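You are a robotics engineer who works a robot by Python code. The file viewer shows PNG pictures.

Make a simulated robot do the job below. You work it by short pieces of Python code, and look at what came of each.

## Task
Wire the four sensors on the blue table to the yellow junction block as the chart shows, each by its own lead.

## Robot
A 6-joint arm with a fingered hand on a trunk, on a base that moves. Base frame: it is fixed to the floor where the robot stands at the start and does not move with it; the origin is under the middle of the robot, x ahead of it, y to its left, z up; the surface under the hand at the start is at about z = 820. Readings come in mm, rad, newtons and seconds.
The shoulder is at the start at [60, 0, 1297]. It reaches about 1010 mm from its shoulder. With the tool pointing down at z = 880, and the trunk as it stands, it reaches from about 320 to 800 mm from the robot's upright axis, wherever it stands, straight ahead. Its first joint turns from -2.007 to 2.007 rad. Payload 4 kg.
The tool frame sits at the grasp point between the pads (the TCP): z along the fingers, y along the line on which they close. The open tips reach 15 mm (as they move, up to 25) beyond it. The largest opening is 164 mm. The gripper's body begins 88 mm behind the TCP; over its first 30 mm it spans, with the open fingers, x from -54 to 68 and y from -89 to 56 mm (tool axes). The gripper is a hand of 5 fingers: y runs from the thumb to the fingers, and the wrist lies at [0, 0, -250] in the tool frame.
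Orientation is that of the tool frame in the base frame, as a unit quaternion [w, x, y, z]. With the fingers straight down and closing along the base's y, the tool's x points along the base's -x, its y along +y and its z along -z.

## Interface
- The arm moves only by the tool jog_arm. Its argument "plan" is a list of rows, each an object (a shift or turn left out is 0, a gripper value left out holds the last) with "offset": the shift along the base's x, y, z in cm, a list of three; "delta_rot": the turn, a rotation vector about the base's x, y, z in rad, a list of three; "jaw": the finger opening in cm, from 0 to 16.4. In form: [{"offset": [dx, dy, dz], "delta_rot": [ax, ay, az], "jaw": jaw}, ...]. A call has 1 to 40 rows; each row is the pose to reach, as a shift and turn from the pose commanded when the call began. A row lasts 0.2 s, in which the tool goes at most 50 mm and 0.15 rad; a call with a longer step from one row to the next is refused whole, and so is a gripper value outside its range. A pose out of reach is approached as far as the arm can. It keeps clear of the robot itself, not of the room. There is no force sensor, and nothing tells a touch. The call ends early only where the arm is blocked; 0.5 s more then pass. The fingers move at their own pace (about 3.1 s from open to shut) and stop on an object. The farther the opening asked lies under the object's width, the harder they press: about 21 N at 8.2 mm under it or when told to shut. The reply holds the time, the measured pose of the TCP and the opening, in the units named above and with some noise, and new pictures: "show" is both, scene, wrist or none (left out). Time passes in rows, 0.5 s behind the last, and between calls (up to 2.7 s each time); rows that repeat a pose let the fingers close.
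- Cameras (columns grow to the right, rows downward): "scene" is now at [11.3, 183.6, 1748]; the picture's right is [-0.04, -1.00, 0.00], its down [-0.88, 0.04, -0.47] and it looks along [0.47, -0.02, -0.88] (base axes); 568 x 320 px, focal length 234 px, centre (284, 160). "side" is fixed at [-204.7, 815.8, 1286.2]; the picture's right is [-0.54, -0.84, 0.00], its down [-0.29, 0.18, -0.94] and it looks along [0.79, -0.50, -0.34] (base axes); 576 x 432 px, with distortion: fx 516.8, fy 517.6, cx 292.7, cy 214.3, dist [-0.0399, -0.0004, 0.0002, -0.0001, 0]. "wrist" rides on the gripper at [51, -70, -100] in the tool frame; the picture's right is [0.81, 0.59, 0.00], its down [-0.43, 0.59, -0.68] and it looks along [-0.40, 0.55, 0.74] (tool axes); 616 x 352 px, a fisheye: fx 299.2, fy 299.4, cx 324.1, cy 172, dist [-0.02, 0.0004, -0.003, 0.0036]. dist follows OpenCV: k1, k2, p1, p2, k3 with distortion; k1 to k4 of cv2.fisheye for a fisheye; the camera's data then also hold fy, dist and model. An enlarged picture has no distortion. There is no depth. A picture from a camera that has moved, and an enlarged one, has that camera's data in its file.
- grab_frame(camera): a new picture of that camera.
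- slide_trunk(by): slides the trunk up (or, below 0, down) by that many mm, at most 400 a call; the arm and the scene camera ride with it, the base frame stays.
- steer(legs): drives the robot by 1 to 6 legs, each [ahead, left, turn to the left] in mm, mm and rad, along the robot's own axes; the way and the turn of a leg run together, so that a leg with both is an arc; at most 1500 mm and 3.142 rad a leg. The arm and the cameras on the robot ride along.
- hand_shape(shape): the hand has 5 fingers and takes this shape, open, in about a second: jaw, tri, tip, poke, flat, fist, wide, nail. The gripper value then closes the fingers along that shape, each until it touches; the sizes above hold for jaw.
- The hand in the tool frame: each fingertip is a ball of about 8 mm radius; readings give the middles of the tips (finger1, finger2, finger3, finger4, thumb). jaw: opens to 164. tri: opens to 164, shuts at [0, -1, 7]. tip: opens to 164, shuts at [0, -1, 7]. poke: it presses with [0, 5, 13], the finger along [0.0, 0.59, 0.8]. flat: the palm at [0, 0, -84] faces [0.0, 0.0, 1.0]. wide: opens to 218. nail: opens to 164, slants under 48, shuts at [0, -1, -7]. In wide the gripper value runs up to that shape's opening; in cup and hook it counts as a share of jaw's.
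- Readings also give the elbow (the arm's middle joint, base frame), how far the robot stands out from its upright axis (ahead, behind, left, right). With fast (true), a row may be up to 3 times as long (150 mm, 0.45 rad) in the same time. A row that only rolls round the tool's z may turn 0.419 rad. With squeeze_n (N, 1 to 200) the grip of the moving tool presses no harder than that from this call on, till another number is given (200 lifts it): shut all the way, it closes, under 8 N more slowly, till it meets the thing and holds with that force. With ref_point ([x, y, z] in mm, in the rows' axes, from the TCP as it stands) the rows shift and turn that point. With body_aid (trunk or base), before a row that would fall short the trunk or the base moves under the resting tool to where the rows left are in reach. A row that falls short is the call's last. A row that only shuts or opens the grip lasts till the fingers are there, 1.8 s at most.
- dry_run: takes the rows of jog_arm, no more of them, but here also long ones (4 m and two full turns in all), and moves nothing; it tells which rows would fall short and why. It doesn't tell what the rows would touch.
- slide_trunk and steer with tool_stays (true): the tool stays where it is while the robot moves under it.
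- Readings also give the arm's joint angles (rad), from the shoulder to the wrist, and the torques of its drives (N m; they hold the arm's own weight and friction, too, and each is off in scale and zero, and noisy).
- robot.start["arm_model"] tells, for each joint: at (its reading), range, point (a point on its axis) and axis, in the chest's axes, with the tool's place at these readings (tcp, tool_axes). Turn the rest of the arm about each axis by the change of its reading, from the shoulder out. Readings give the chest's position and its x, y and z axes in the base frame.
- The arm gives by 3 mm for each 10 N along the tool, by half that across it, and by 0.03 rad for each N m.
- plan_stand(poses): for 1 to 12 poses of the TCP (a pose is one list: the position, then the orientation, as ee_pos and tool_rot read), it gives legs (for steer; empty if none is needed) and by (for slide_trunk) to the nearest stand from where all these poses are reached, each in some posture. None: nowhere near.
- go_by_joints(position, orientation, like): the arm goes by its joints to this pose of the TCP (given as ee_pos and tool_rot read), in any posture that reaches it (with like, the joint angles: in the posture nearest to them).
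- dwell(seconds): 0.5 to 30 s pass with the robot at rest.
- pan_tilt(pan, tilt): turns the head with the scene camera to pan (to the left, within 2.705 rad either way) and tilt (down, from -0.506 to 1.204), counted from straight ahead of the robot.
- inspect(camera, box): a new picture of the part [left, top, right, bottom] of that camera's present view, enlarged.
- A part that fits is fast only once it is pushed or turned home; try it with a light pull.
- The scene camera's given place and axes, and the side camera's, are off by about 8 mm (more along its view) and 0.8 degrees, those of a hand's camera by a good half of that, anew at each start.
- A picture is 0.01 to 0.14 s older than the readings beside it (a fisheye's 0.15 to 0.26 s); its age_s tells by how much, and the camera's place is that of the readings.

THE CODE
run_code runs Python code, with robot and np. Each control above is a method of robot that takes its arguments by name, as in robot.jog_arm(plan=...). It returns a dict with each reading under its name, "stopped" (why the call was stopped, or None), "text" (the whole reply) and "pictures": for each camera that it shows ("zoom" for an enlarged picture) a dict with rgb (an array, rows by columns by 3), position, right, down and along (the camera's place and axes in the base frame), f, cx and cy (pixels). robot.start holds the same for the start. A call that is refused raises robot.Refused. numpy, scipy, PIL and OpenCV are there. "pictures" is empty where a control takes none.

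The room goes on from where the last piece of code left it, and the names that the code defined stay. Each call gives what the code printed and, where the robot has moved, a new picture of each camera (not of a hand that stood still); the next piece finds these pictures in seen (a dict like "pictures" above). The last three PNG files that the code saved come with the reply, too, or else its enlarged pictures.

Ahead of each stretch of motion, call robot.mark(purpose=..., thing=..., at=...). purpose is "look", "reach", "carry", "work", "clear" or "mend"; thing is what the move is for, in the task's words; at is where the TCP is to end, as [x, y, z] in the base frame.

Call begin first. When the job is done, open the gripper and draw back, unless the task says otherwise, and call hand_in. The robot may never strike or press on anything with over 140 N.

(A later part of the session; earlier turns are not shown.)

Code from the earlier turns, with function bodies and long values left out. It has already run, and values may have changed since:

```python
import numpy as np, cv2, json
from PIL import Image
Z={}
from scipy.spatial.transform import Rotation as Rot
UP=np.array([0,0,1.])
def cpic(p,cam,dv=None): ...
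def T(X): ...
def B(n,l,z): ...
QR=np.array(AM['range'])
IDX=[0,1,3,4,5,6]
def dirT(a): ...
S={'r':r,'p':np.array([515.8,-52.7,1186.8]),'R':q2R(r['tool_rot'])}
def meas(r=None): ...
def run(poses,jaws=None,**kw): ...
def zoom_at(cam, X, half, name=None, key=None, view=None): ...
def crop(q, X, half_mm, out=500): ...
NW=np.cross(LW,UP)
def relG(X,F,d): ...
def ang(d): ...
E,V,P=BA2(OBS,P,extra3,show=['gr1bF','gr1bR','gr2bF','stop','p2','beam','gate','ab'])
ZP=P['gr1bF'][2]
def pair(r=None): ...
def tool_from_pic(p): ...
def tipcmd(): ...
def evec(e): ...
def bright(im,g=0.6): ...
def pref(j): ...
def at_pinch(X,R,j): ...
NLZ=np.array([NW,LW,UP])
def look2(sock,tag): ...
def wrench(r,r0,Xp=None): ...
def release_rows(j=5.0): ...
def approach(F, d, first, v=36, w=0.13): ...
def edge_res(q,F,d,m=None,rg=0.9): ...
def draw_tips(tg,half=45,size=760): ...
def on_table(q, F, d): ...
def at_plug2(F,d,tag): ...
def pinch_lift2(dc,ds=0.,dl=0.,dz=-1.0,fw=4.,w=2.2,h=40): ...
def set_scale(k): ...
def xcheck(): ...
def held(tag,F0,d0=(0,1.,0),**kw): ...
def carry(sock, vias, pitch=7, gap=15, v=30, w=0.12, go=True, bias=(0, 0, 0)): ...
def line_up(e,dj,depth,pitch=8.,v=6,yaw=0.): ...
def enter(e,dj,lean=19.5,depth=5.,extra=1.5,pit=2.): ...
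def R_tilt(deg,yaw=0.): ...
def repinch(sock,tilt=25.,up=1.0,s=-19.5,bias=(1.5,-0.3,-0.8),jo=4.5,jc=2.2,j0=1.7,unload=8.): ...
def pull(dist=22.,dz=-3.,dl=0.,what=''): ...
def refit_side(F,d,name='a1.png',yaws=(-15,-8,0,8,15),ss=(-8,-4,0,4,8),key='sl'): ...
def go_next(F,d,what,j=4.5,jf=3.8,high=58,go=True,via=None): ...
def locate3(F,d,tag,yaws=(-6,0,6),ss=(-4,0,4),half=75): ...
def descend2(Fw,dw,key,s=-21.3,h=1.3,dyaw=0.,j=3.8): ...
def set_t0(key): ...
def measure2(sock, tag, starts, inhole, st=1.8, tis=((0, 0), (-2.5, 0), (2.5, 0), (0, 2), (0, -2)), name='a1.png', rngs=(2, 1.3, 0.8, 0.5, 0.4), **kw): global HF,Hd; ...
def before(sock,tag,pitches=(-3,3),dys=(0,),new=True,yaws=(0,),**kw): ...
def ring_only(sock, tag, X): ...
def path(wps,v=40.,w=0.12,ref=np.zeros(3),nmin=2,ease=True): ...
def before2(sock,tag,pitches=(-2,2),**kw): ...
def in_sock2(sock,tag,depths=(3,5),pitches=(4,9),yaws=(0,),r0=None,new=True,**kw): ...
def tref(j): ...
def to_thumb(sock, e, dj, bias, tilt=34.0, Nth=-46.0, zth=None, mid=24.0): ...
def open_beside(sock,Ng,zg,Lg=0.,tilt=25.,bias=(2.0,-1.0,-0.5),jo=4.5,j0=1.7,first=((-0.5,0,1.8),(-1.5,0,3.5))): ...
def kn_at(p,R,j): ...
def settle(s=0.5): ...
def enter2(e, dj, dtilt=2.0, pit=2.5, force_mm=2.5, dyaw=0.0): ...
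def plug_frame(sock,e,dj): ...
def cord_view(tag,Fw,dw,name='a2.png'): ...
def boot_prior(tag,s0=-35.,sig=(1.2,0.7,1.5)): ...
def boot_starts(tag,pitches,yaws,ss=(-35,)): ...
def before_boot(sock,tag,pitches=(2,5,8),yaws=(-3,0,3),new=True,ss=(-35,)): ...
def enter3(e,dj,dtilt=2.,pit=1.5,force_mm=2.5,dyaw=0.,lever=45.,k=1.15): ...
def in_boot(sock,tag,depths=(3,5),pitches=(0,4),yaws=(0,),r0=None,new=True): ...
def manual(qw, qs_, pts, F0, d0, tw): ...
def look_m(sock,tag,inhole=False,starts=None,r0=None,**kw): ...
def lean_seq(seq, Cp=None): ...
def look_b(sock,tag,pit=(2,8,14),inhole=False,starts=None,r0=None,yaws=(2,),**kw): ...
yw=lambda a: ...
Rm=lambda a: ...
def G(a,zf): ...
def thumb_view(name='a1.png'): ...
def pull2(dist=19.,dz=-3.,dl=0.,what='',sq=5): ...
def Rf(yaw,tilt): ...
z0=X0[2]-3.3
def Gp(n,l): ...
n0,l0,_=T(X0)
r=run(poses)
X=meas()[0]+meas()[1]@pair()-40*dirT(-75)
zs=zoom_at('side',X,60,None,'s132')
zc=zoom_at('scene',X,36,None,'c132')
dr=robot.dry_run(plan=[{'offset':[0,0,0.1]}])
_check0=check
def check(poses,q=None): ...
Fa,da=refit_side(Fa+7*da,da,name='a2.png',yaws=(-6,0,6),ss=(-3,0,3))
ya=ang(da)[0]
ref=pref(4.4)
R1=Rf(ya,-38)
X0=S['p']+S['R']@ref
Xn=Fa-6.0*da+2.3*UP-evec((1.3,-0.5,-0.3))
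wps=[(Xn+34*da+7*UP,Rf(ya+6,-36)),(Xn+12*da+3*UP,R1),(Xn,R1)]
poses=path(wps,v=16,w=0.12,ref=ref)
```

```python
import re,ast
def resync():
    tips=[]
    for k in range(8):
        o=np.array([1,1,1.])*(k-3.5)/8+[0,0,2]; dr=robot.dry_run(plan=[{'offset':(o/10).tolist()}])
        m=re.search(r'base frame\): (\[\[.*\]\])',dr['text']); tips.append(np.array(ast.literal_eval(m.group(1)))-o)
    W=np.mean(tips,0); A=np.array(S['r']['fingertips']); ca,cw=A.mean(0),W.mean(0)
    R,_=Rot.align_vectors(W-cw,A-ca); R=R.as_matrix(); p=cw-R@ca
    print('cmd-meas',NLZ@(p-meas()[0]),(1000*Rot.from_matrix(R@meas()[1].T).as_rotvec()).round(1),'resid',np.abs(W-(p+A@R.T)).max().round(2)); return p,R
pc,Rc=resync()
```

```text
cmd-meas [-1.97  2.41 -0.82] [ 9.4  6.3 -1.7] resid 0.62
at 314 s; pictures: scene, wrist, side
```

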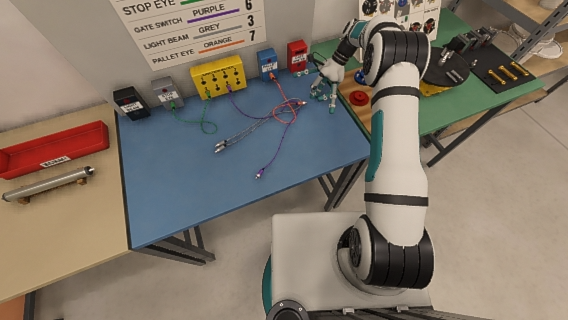

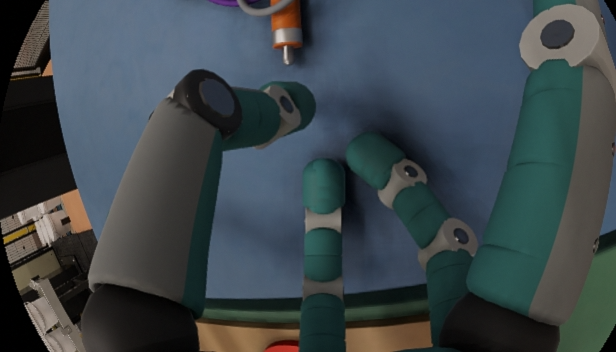

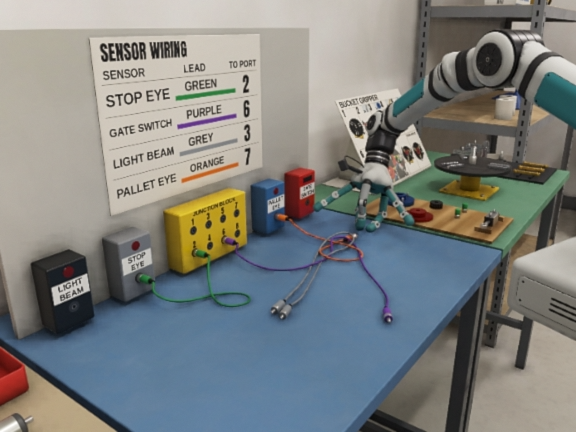

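```python
S['p'],S['R']=pc,Rc
X0=S['p']+S['R']@ref
wps=[(X0-6*da+7*UP,S['R']),(Xn+34*da+8*UP,Rf(ya+6,-36)),(Xn+12*da+3*UP,R1),(Xn,R1)]
poses=path(wps,v=16,w=0.12,ref=ref); check(poses); print([round((p+R@ref)[2],1) for p,R in poses])
r=run(poses,[4.4]+[None]*(len(poses)-1),squeeze_n=8); settle()
Fw,dw=at_plug2(Fa,da,'133')
```

```text
10 rows; q min [0.08 0.84 0.   1.07 0.45 1.07 0.73] max [0.12 1.06 0.   1.51 0.76 1.41 0.93] step [0.01 0.06 0.   0.12 0.07 0.08 0.05]
Traceback (most recent call last):
  File "code306", line 5, in <module>
    poses=path(wps,v=16,w=0.12,ref=ref); check(poses); print([round((p+R@ref)[2],1) for p,R in poses])
                                         ~~~~~^^^^^^^
  File "code304", line 6, in check
    Q=_check0(poses,q); assert np.all((Q>=QR[:,0]+0.01)[:,IDX]&(Q<=QR[:,1]-0.015)[:,IDX]),'joint limit'; return Q
                               ~~~~~~^^^^^^^^^^^^^^^^^^^^^^^^^^^^^^^^^^^^^^^^^^^^^^^^^^^^
AssertionError: joint limit
at 314 s; pictures: none, as the robot has not moved
```

```python
wps=[(X0-7*da+7*UP,Rf(-82,-31)),(Xn+34*da+8*UP,Rf(ya+6,-36)),(Xn+12*da+3*UP,R1),(Xn,R1)]
poses=path(wps,v=16,w=0.12,ref=ref); Q=_check0(poses); assert Q[:,5].max()<1.405 and Q[1:,5].max()<1.398,Q[:,5]; print([round((p+R@ref)[2],1) for p,R in poses])
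r=run(poses,[4.4]+[None]*(len(poses)-1),squeeze_n=8); settle()
Fw,dw=at_plug2(Fa,da,'133')
```

```text
8 rows; q min [0.08 0.84 0.   1.13 0.45 1.07 0.78] max [0.12 1.02 0.   1.51 0.76 1.35 0.93] step [0.02 0.06 0.   0.12 0.08 0.07 0.05]
[np.float64(829.7), np.float64(833.6), np.float64(836.7), np.float64(838.1), np.float64(835.4), np.float64(832.1), np.float64(830.4), np.float64(830.1)]
t 316.3 stopped None tcp(T) [-165.62 -263.06  851.5 ] err [ 0.36 -0.81  1.17] rot err mrad [-9.1   3.08  1.67] w 44.3
  q [0.08 0.84 0.   1.51 0.75 1.07 0.93] tq [  1.44 -21.19  -0.14  -8.52   0.51   0.47  -0.01] chest z 1097.7
  tips f2,f3,th [[18.6, 24.7, 6.0], [-17.2, 24.7, 6.0], [0.3, -30.0, 6.5]]
t 316.8 stopped None tcp(T) [-165.66 -263.15  851.6 ] err [ 0.33 -0.9   1.27] rot err mrad [-9.1   3.08  1.67] w 44.3
  q [0.08 0.84 0.   1.51 0.75 1.07 0.93] tq [  1.34 -21.32   0.3   -8.43   0.58   0.41  -0.08] chest z 1097.7
  tips f2,f3,th [[18.6, 24.7, 6.0], [-17.2, 24.7, 6.0], [0.3, -30.0, 6.5]]
score 57 free dz 1.7
tips rel plug (s,right,up) [[-1.6, -19.4, 4.1], [-1.4, 16.4, 4.2], [-45.2, -1.0, 37.1]] in hand [-0.81 28.45  8.39] [-0.01  0.79 -0.61]
reading: tips rel side estimate [[-4.3, -17.7, 4.3], [-4.3, 18.1, 4.4], [-48.0, 0.5, 37.2]]
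at 317 s; pictures: scene, wrist, side, a1.png
```

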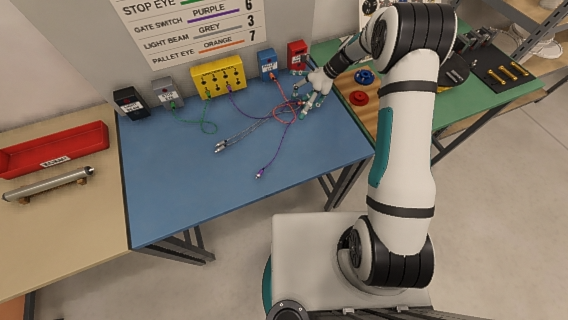

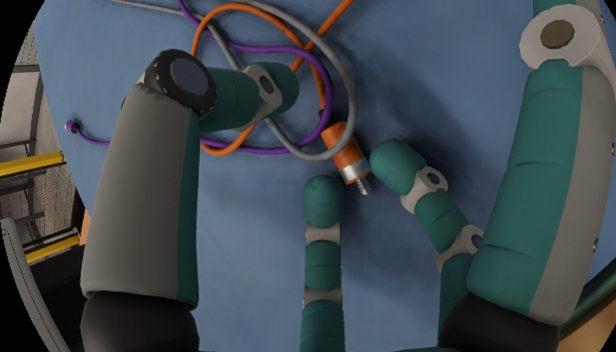

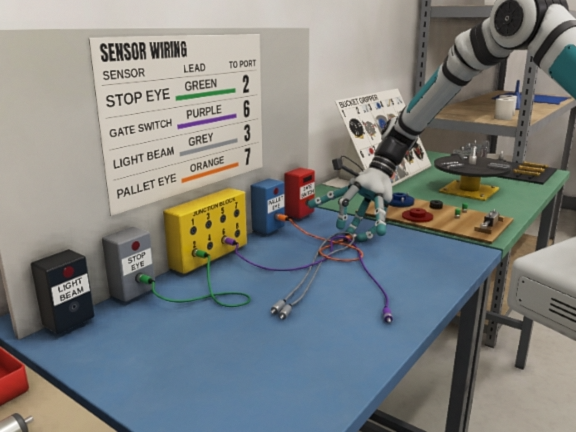

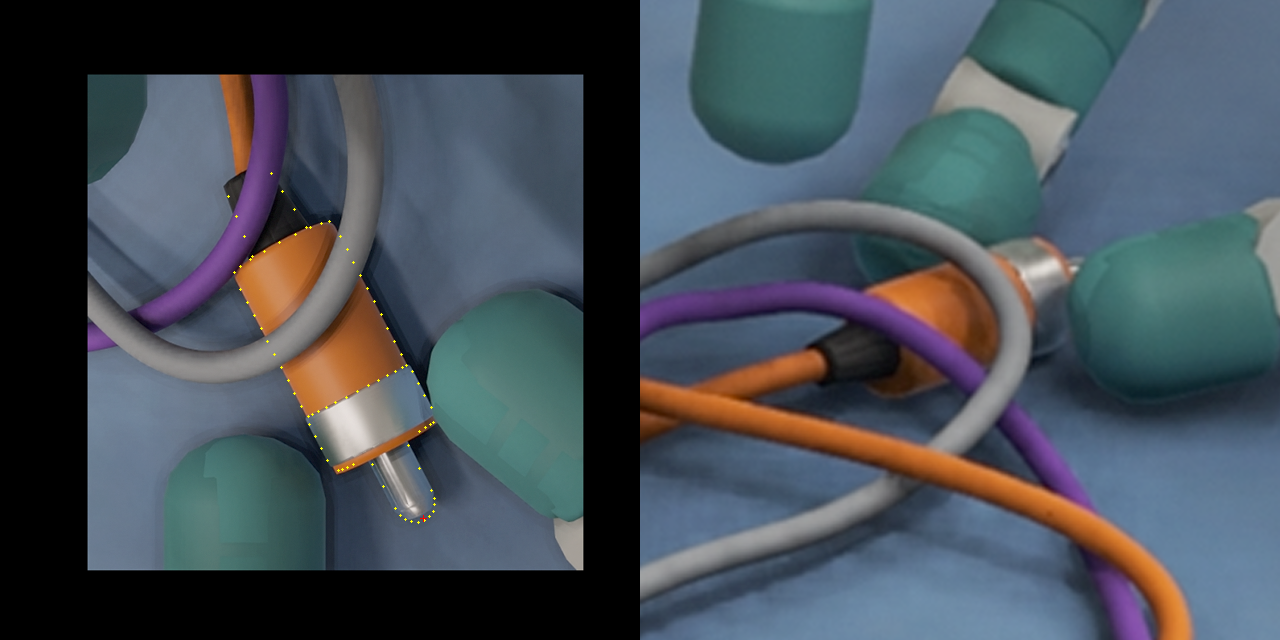

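```python
rt=np.cross(dw,UP); X0=S['p']+S['R']@pref(4.4); R0=S['R']; X1=X0-6.5*dw+1.0*rt-2.6*UP
seq=[(X0+0.4*(X1-X0),4.4,None),(X0+0.9*(X1-X0),4.4,None),(X1-1.5*dw,3.7,3.6),(X1-3*dw-0.3*UP,2.9,2.8),(X1-3.5*dw-0.6*UP,2.2,2.0),(X1-3.5*dw-1.3*UP,2.0,None),(X1-3.5*dw-1.6*UP,2.0,None)]
poses=[at_pinch(X,R0,j) for X,j,_ in seq]; check(poses); r0=S['r']
r=run(poses,[s_[2] for s_ in seq],squeeze_n=8); settle(); print('force',wrench(S['r'],r0)[0])
Fw,dw=at_plug2(Fw,dw,'134')
```

```text
7 rows; q min [0.07 0.84 0.   1.51 0.77 1.06 0.91] max [0.08 0.86 0.   1.51 0.77 1.07 0.93] step [0.01 0.   0.   0.   0.   0.01 0.  ]
t 318.8 stopped None tcp(T) [-164.81 -260.91  841.5 ] err [ 1.49 -1.17  1.35] rot err mrad [-9.1   3.08  1.67] w 22.5
  q [0.08 0.85 0.   1.51 0.76 1.06 0.92] tq [  0.92 -21.     0.71  -8.03   0.65   0.39  -0.03] chest z 1097.7
  tips f2,f3,th [[12.5, 12.6, 3.9], [-11.7, 12.0, 5.1], [0.5, -9.3, 2.1]]
t 319.4 stopped None tcp(T) [-165.37 -260.69  841.1 ] err [ 0.93 -0.96  0.95] rot err mrad [-9.02  1.19  1.02] w 20.5
  q [0.08 0.85 0.   1.51 0.76 1.06 0.92] tq [  1.23 -19.64   0.49  -7.08   0.18   0.16   0.08] chest z 1097.8
  tips f2,f3,th [[12.9, 11.3, 5.7], [-13.3, 11.6, 6.3], [-0.5, -15.6, 4.8]]
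force [-0.37  0.17 -3.48]
score 33 free dz 3.4
tips rel plug (s,right,up) [[-12.0, -14.6, 2.9], [-11.4, 11.6, 2.3], [-32.4, -0.7, 20.1]] in hand [-2.01 22.27  1.02] [-0.03  0.79 -0.61]
reading: tips rel side estimate [[-14.9, -12.1, 2.2], [-14.9, 14.1, 1.6], [-35.7, 1.3, 19.3]]
at 319 s; pictures: scene, wrist, side, a1.png
```

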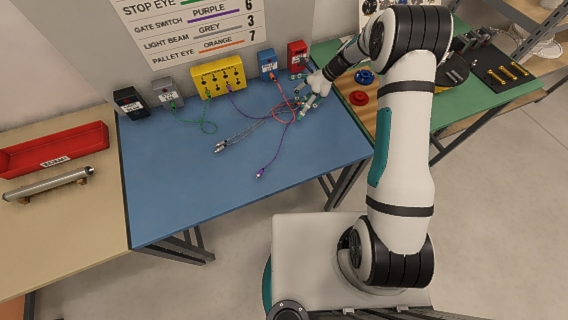

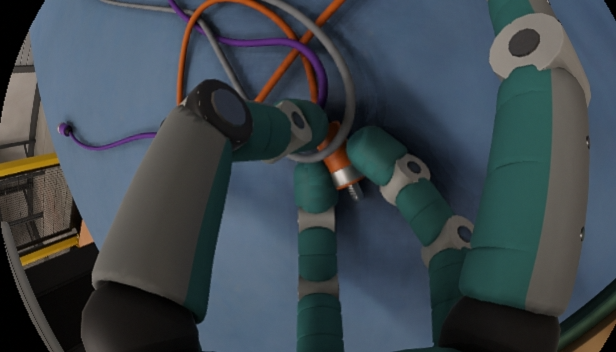

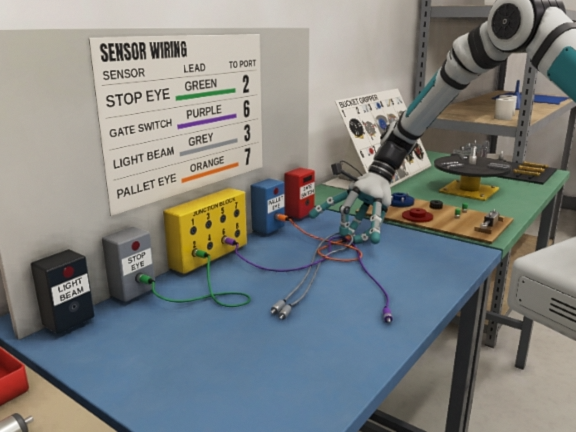

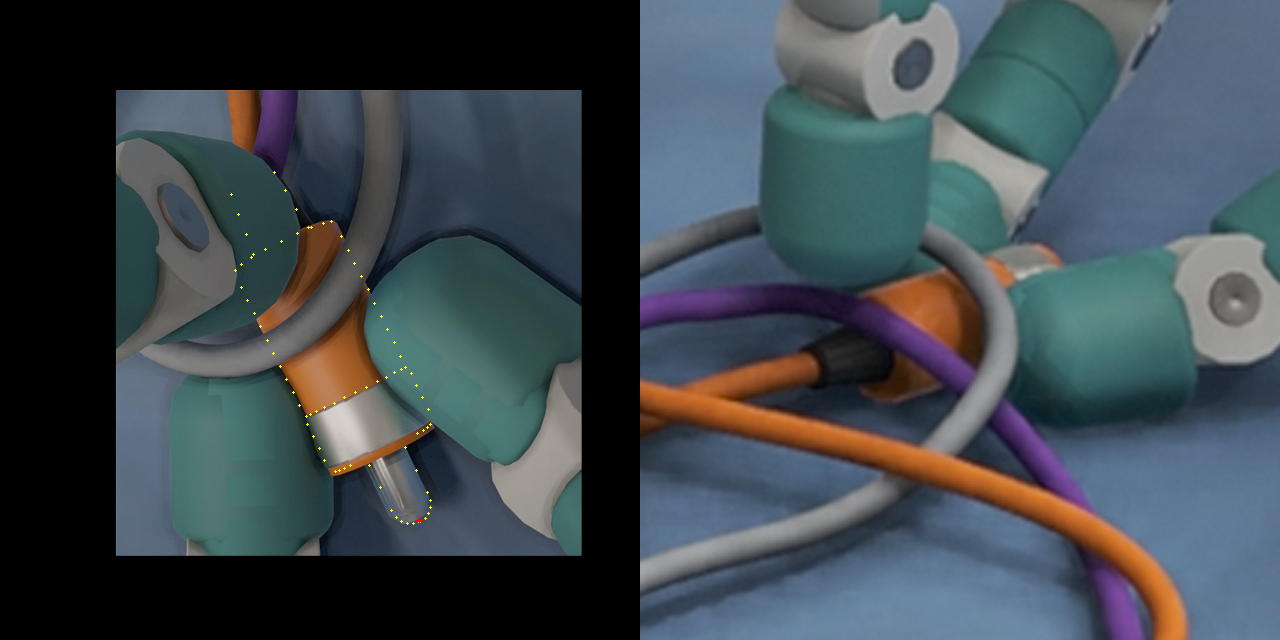

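```python
ref=np.array([0,12.5,6.3]); X0=S['p']+S['R']@ref; d1=dirT(-104); d2=dirT(-94)
wps=[(X0+4*d1+1.6*UP,Rf(ya,-38)),(X0+40*d1+1.8*UP,Rf(-103,-38)),(X0+40*d1+42*d2+1.8*UP,Rf(-96,-36))]
poses=path(wps,v=13,w=0.1,ref=ref); check(poses)
robot.mark(purpose='carry',thing='orange plug out from under the other leads',at=poses[-1][0].tolist())
r=run(poses,squeeze_n=4); settle()
X=meas()[0]+meas()[1]@pair()-40*dirT(-96)
zs=zoom_at('side',X,60,None,'s135'); zc=zoom_at('scene',X,36,None,'c135')
Image.fromarray(bright(np.hstack([crop(cpic(zs,'side'),X,100,760)['rgb'],crop(cpic(zc,'scene'),X,100,760)['rgb']]),0.8)).save('a1.png')
```

```text
9 rows; q min [0.09 0.86 0.   1.28 0.6  1.07 0.84] max [0.18 0.96 0.   1.5  0.76 1.25 0.91] step [0.02 0.02 0.   0.04 0.03 0.03 0.01]
t 321.7 stopped None tcp(T) [-176.62 -342.01  843.3 ] err [ 3.21 -2.19  1.57] rot err mrad [-10.1    3.21  -0.29] w 20.4
  q [0.17 0.96 0.   1.28 0.58 1.25 0.85] tq [  2.17 -21.04   0.1   -8.12   0.04  -0.01  -0.13] chest z 1097.8
  tips f2,f3,th [[11.5, 15.3, 6.8], [-11.9, 14.9, 8.0], [-0.8, -17.7, 6.6]]
t 322.2 stopped None tcp(T) [-176.72 -341.97  843.1 ] err [ 3.12 -2.15  1.37] rot err mrad [-10.1    3.21  -0.29] w 20.5
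  q [0.17 0.96 0.   1.28 0.58 1.25 0.85] tq [  2.31 -21.45  -0.02  -7.69   0.14   0.04   0.04] chest z 1097.7
  tips f2,f3,th [[11.5, 15.3, 6.8], [-11.9, 14.9, 8.0], [-0.8, -17.7, 6.6]]
at 322 s; pictures: scene, wrist, side, a1.png
```

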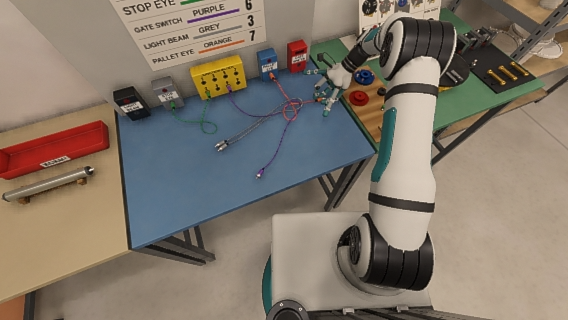

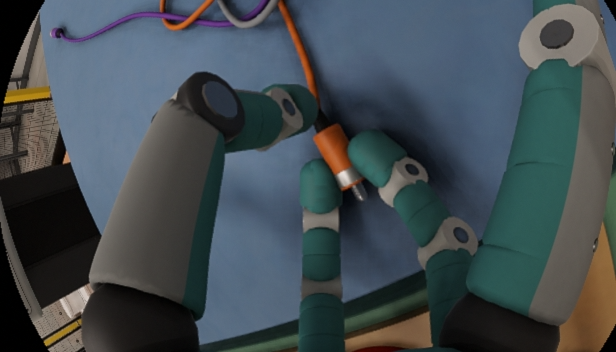

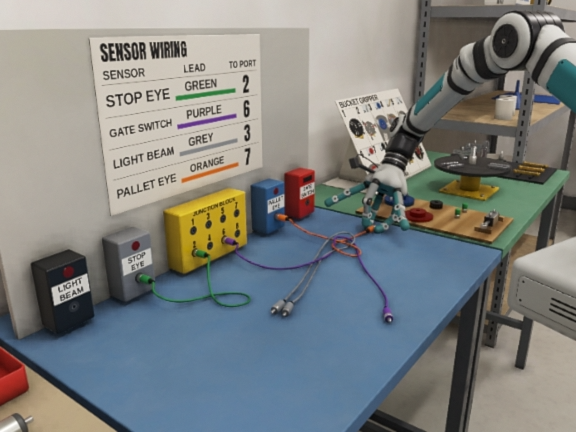

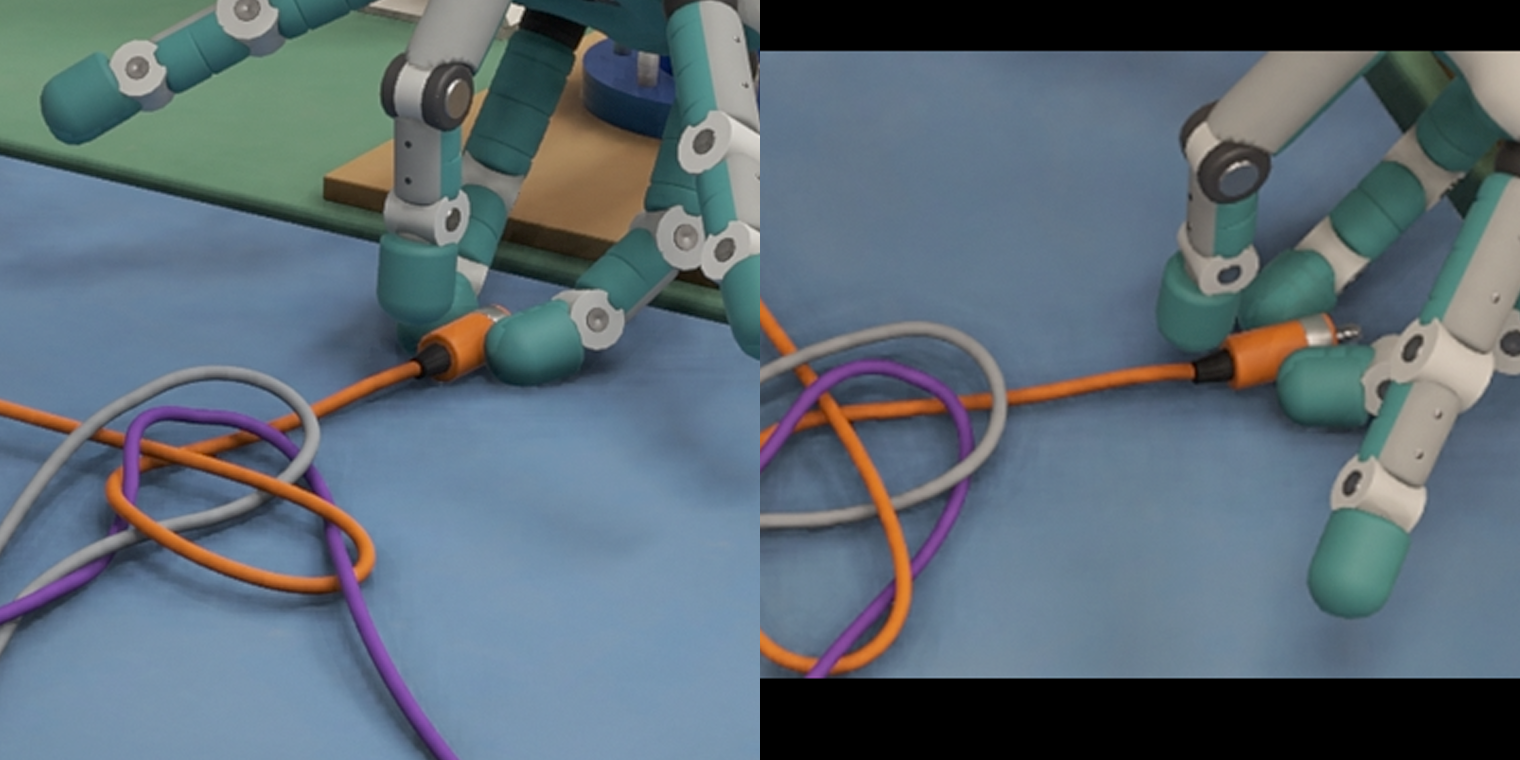

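```python
S['p']=S['p']+evec((1.5,-1.4,0.9)); S['R']=Rot.from_rotvec([-0.009,0,0]).as_matrix()@S['R']
p,R=meas(); Fg=p+R@np.array([-1.0,25,2.5]); Fg[2]=ZP
Fw,dw=at_plug2(Fg,dirT(-96),'135b'); print(T(Fw),ang(dw)); ya=ang(dw)[0]
pt,Rt=tool_from_pic(Z['w135b']); o=S['p']-0.5*(pt+p); print('o',NLZ@o)
R0=S['R']; X0=S['p']+R0@pref(2.0); R1=Rf(ya-10,-1); rv=Rot.from_matrix(R1@R0.T).as_rotvec(); Rm=lambda a:Rot.from_rotvec(rv*a).as_matrix()@R0
Xg=Fw-20*dw+o; Xg[2]=829.2+0.3*o[2]; print('move',relG(Xg,X0,dw))
seq=[(X0+0.8*UP,Rm(0.02),2.4,3.0),(X0+0.1*(Xg-X0)+1.8*UP,Rm(.12),3.4,4.3),(X0+0.3*(Xg-X0)+2*UP,Rm(.33),4.3,None),(X0+0.55*(Xg-X0)+2*UP,Rm(.55),4.3,None),(X0+0.8*(Xg-X0)+2*UP,Rm(.77),4.3,None),(Xg+1.2*UP,Rm(.94),4.3,None),(Xg,R1,4.3,None)]
poses=[at_pinch(X,R,j) for X,R,j,_ in seq]; check(poses)
robot.mark(purpose='reach',thing='other plug of the orange lead',at=poses[-1][0].tolist())
r=run(poses,[s_[3] for s_ in seq],squeeze_n=8); settle()
Fw,dw=at_plug2(Fw,dw,'136'); print(T(Fw),ang(dw)); cord_view('136',Fw,dw)
```

```text
score 41 free dz 1.4
tips rel plug (s,right,up) [[-10.1, -12.8, 0.8], [-11.4, 10.6, 0.2], [-37.0, -0.9, 20.1]] in hand [-1.18 24.16  1.61] [ 0.01  0.82 -0.58]
reading: tips rel side estimate [[-10.4, -12.5, 1.2], [-11.4, 10.9, 0.5], [-37.1, -0.3, 20.5]]
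[-180.9  -360.16  827.47] [-95.24   0.  ]
o [-1.11  0.56 -0.29]
move [-9.21  1.86  0.43]
7 rows; q min [-0.08  0.77  0.    1.29  0.02  0.85  0.86] max [0.17 0.95 0.   1.52 0.58 1.24 1.54] step [0.06 0.06 0.   0.07 0.14 0.11 0.17]
t 324.9 stopped None tcp(T) [-175.2  -315.48  835.2 ] err [-1.23  1.35 -1.13] rot err mrad [-1.3  -2.9  -1.71] w 42.5
  q [-0.08  0.76  0.    1.54  0.02  0.84  1.54] tq [  1.32 -18.99   0.52  -7.77  -0.02   0.11   0.  ] chest z 1097.8
  tips f2,f3,th [[16.5, 21.8, 6.2], [-17.1, 24.2, 6.0], [0.0, -29.4, 6.2]]
t 325.4 stopped None tcp(T) [-175.07 -315.42  835.4 ] err [-1.1   1.41 -0.93] rot err mrad [-3.29 -3.   -1.71] w 43.0
  q [-0.08  0.76  0.    1.54  0.02  0.84  1.54] tq [  1.52 -19.06   0.19  -7.61  -0.11  -0.2   -0.07] chest z 1097.8
  tips f2,f3,th [[17.3, 23.4, 6.1], [-17.1, 24.2, 6.0], [0.0, -29.4, 6.2]]
score 14 free dz 0.1
tips rel plug (s,right,up) [[-15.3, -14.6, 1.4], [-18.5, 19.7, 1.4], [-69.7, -3.6, 2.1]] in hand [ 4.63 40.28  7.19] [ 0.12  0.99 -0.02]
reading: tips rel side estimate [[-19.1, -14.7, 1.6], [-24.3, 19.3, 1.6], [-74.1, -6.9, 2.1]]
[-181.61 -356.07  827.47] [-98.59   0.  ]
at 325 s; pictures: scene, wrist, side, a1.png, a2.png
```

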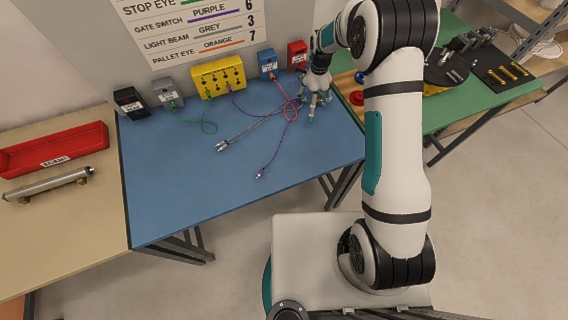

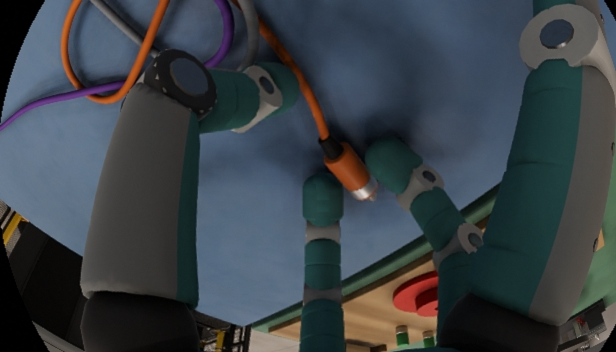

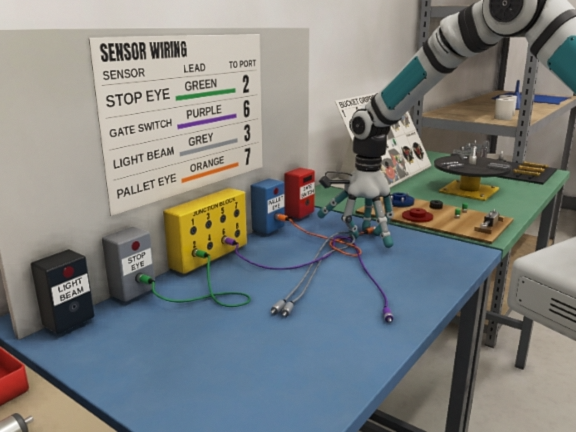

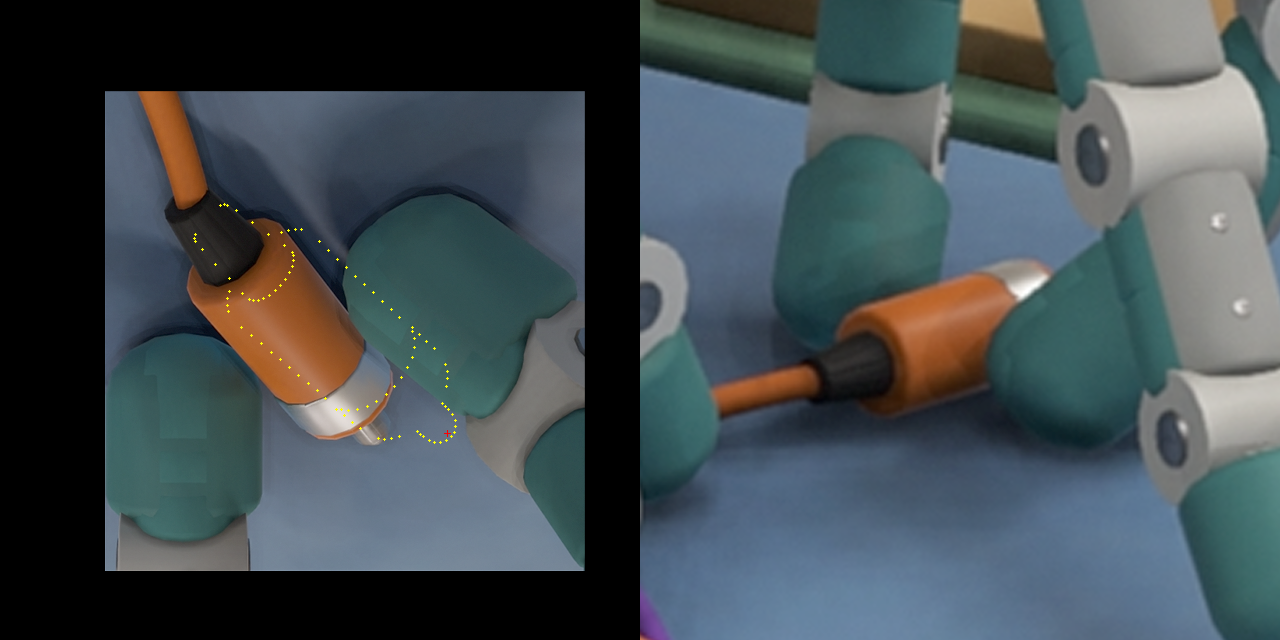

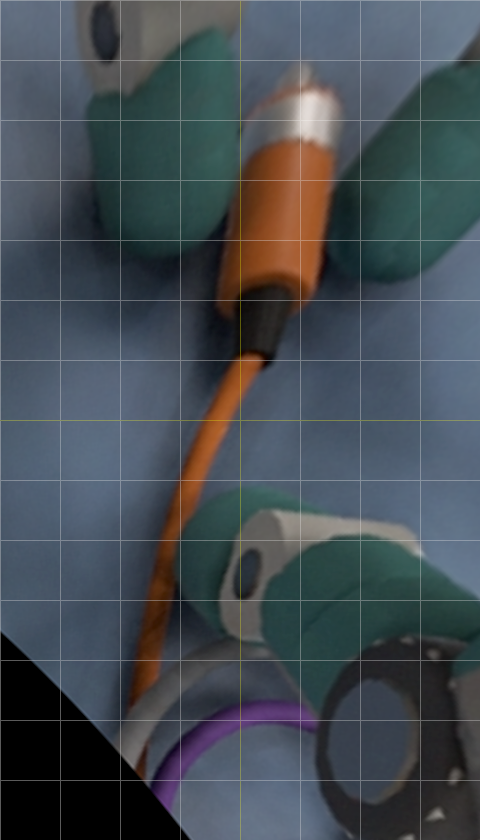

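```python
Fg=Fw-6*dw+3.5*np.cross(dw,UP)
Fw,dw=at_plug2(Fg,dirT(-107),'136'); print(T(Fw),ang(dw))
```

```text
score 68 free dz 0.2
tips rel plug (s,right,up) [[-13.5, -18.7, 1.4], [-11.5, 15.7, 1.4], [-65.6, 0.4, 2.1]] in hand [-1.84 36.23  7.25] [-0.03  1.   -0.02]
reading: tips rel side estimate [[-12.6, -16.7, 1.6], [-10.8, 17.7, 1.6], [-64.8, 2.1, 2.1]]
[-186.79 -350.45  827.47] [-107.29    0.  ]
at 325 s; pictures: a1.png
```

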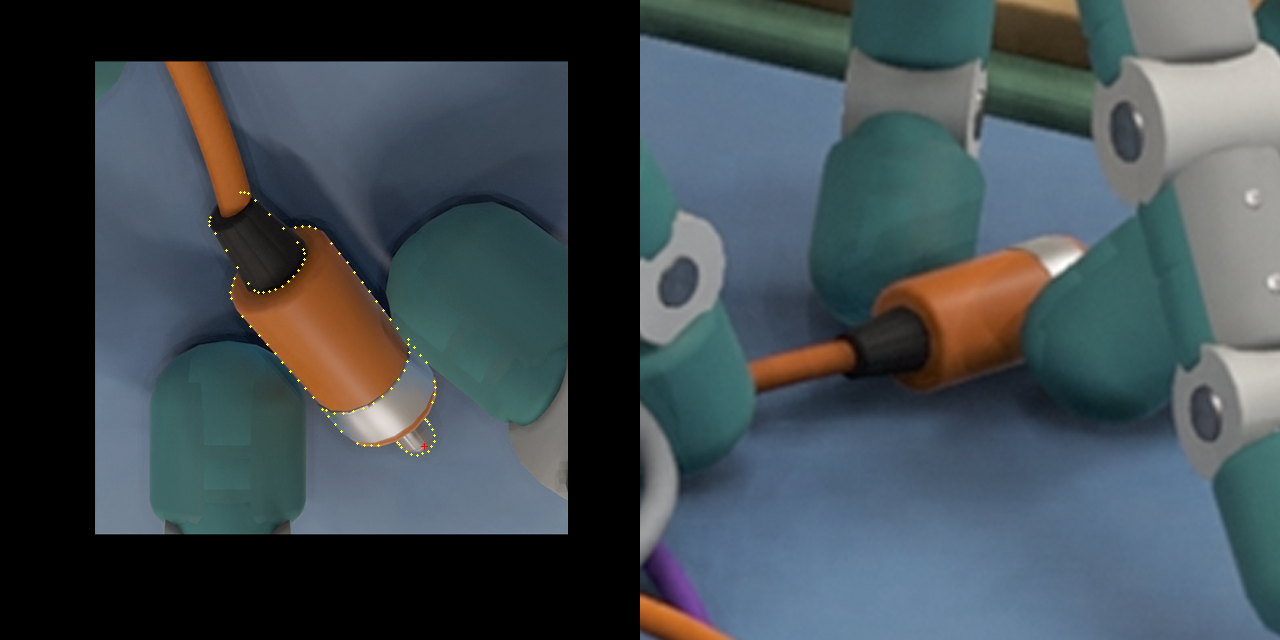

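```python
rt=np.cross(dw,UP); ref=pref(3.5); R0=S['R']; X0=S['p']+R0@ref; yw=lambda a:Rot.from_rotvec(UP*np.radians(a)).as_matrix()@R0
seq=[(X0-1.0*dw+0.8*rt+0.8*UP,3,None),(X0-4.5*dw+1.3*rt+0.8*UP,5,None),(X0-7.3*dw+1.3*rt+0.3*UP,5,None),(X0-7.6*dw+1.3*rt,5,None),(X0-7.6*dw+1.3*rt,5,2.2),(X0-7.6*dw+1.3*rt-0.3*UP,5,None),(X0-7.6*dw+1.3*rt-0.3*UP,5,None)]
poses=[(X-yw(a)@ref,yw(a)) for X,a,_ in seq]; check(poses)
r=run(poses,[s_[2] for s_ in seq],squeeze_n=4); settle()
Fw,dw=at_plug2(Fw-4*dw,dirT(-104),'137'); print(T(Fw),ang(dw))
X=B(-150,-200,ZP); zs=zoom_at('side',X,110,None,'tmp'); Image.fromarray(bright(zs['rgb'],0.8)).resize((1152,870),Image.LANCZOS).save('a2.png')
```

```text
7 rows; q min [-0.09  0.76  0.    1.53  0.02  0.85  1.46] max [-0.08  0.77  0.    1.53  0.02  0.85  1.48] step [0.01 0.   0.   0.   0.   0.   0.03]
t 328.8 stopped None tcp(T) [-176.66 -308.07  834.2 ] err [-1.97  0.72 -1.83] rot err mrad [-3.22 -1.93  1.22] w 25.4
  q [-0.09  0.75  0.    1.55  0.02  0.84  1.46] tq [  1.3  -21.13   0.54  -8.75   0.03  -0.2   -0.07] chest z 1097.7
  tips f2,f3,th [[12.8, 14.7, 6.1], [-13.1, 14.9, 5.4], [0.1, -15.7, 4.7]]
t 329.3 stopped None tcp(T) [-176.66 -308.07  834.2 ] err [-1.97  0.72 -1.83] rot err mrad [-3.22 -1.93  1.22] w 25.4
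  q [-0.09  0.75  0.    1.55  0.02  0.84  1.46] tq [  1.26 -21.06   0.33  -9.03  -0.02  -0.14  -0.07] chest z 1097.7
  tips f2,f3,th [[12.8, 14.7, 6.1], [-13.1, 14.9, 5.4], [0.1, -15.7, 4.7]]
score 51 free dz 0.7
tips rel plug (s,right,up) [[-24.5, -14.3, 1.7], [-22.7, 11.5, 2.5], [-54.1, 0.2, 3.6]] in hand [-3.01 38.34  7.55] [-0.06  1.   -0.01]
reading: tips rel side estimate [[-25.8, -13.1, 0.4], [-23.9, 12.7, 1.1], [-55.3, 1.6, 2.3]]
[-185.54 -346.14  827.47] [-103.71    0.  ]
at 329 s; pictures: scene, wrist, side, a1.png, a2.png
```

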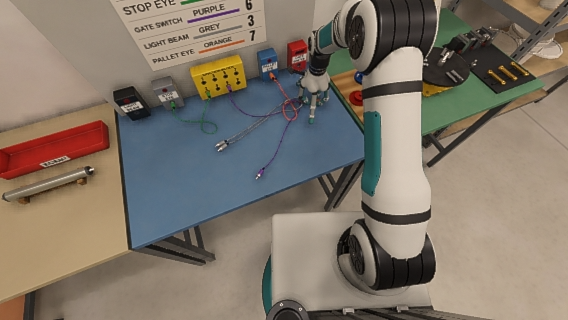

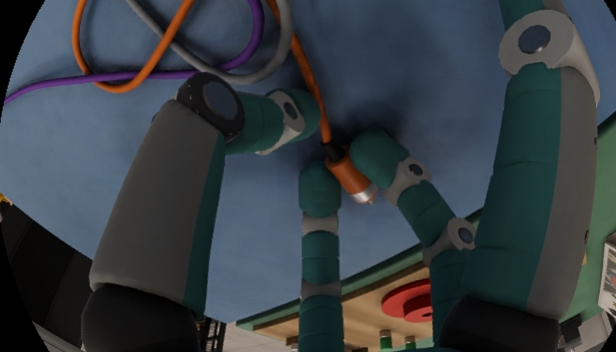

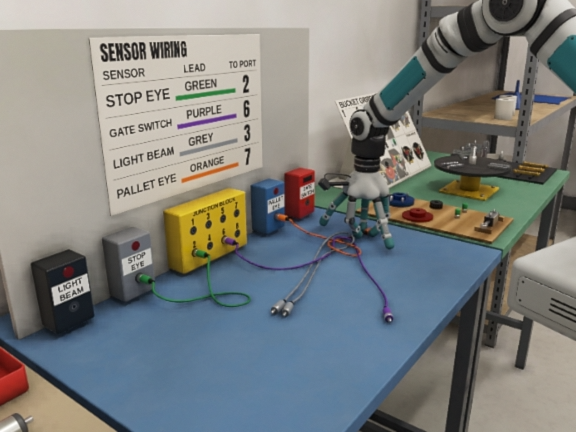

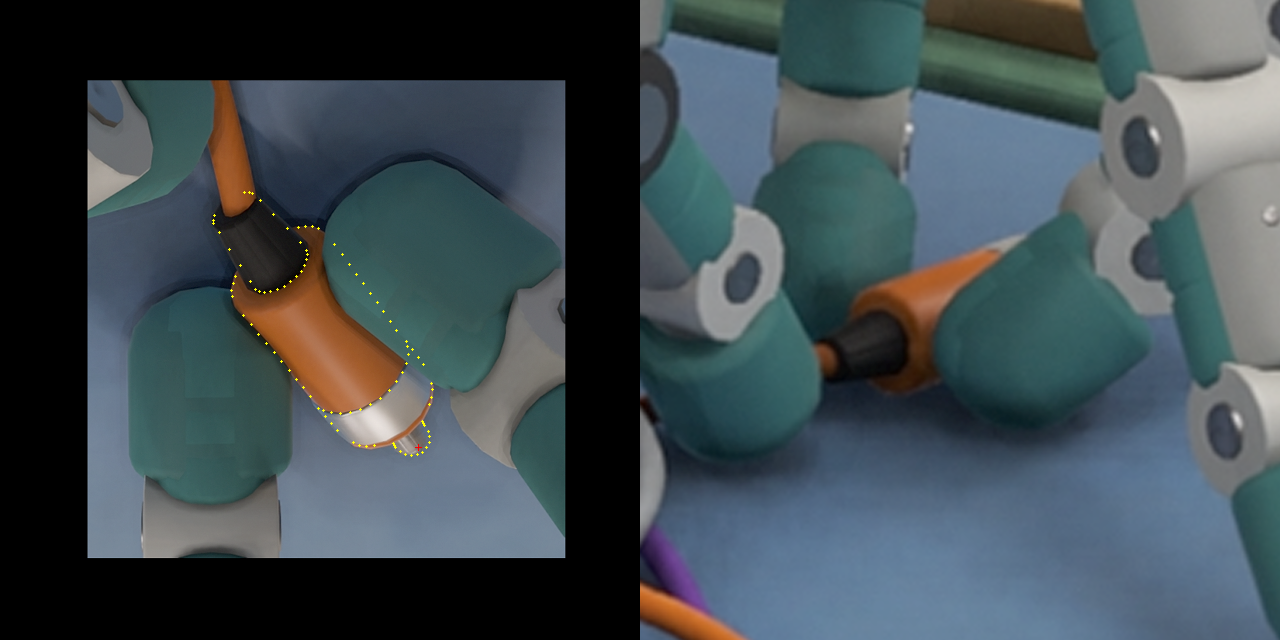

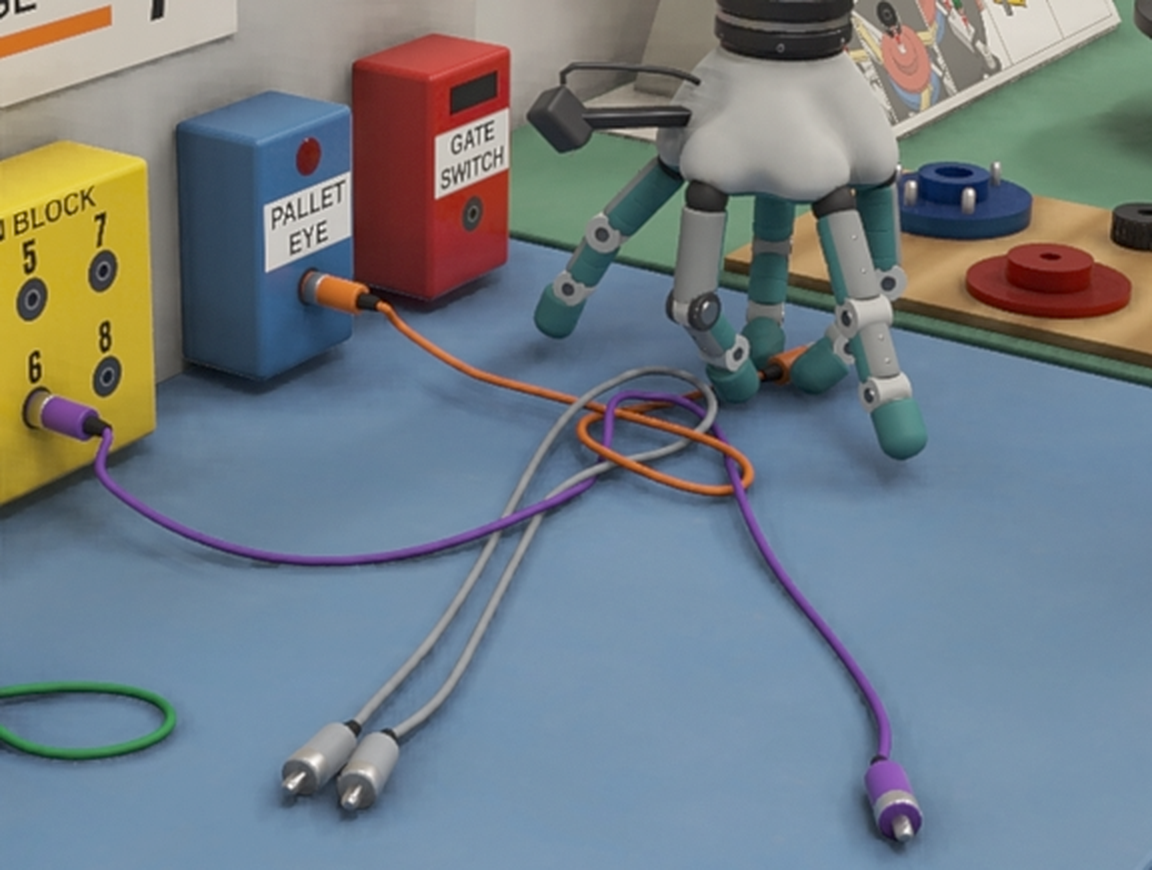

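```python
HF=np.array([-2.0,38.8,7.5]); Hd=np.array([-0.05,1,-0.01]); Hd/=np.linalg.norm(Hd); ref=HF+10*Hd
X0=tipcmd(); print(T(X0))
wps=[(X0+14*UP,S['R']),(B(-172,-348,868),Rf(-88,2)),(B(-140,-325,897),Rf(-68,3)),(B(-98,-265,914),Rf(-33,4)),(B(-70,-180,917),Rf(2,5)),(B(-55,-115,915),Rf(10,6))]
poses=path(wps,v=24,w=0.13,ref=ref); check(poses)
robot.mark(purpose='carry',thing='orange lead to port 7',at=(P['p7']-50*NW).tolist())
r=run(poses); settle()
X=B(-120,-170,850); zs=zoom_at('side',X,90,None,'tmp'); Image.fromarray(bright(zs['rgb'],0.8)).resize((1152,870),Image.LANCZOS).save('a2.png')
p,R=meas(); held('138',HF,Hd,pitches=(-4,2),dys=(-1,))
```

```text
[-185.8  -356.23  827.78]
23 rows; q min [-0.4   0.65  0.    1.41 -0.05  0.86 -0.15] max [-0.09  0.75  0.    1.54  0.02  0.94  1.46] step [0.02 0.02 0.   0.01 0.03 0.02 0.14]
t 334.6 stopped None tcp(T) [-106.12 -119.64  915.4 ] err [-2.14  1.46 -1.86] rot err mrad [0.12 6.45 0.72] w 21.8
  q [-0.4   0.69  0.    1.42  0.02  0.92 -0.15] tq [  1.83 -20.25  -0.11  -9.63   0.06  -0.14  -0.11] chest z 1098.1
  tips f2,f3,th [[10.7, 15.2, 6.0], [-11.2, 14.5, 6.5], [-0.2, -19.0, 6.2]]
t 335.1 stopped None tcp(T) [-106.25 -119.7   915.2 ] err [-2.27  1.4  -2.06] rot err mrad [0.12 6.45 0.72] w 21.8
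  q [-0.4   0.7   0.    1.42  0.02  0.92 -0.15] tq [  1.82 -20.37  -0.04  -9.52   0.    -0.17   0.  ] chest z 1098.1
  tips f2,f3,th [[10.7, 15.2, 6.0], [-11.2, 14.5, 6.5], [-0.2, -19.0, 6.2]]
score 18.0 in hand [ 1.05 36.85  1.18] [ 0.03  0.98 -0.2 ] shift [-0.29 -0.41  0.09]
score 16.7 in hand [-3.21 38.49  3.73] [-0.08  0.98 -0.17] shift [-0.47 -1.74  0.55]
tips rel plug [[-21.9, -10.2, -0.4], [-23.3, 11.6, -0.6], [-55.7, -0.3, 6.5]] plug [ -70.53 -112.28  918.53] [11.56 17.41]
at 335 s; pictures: scene, wrist, side, a2.png, a1.png
```

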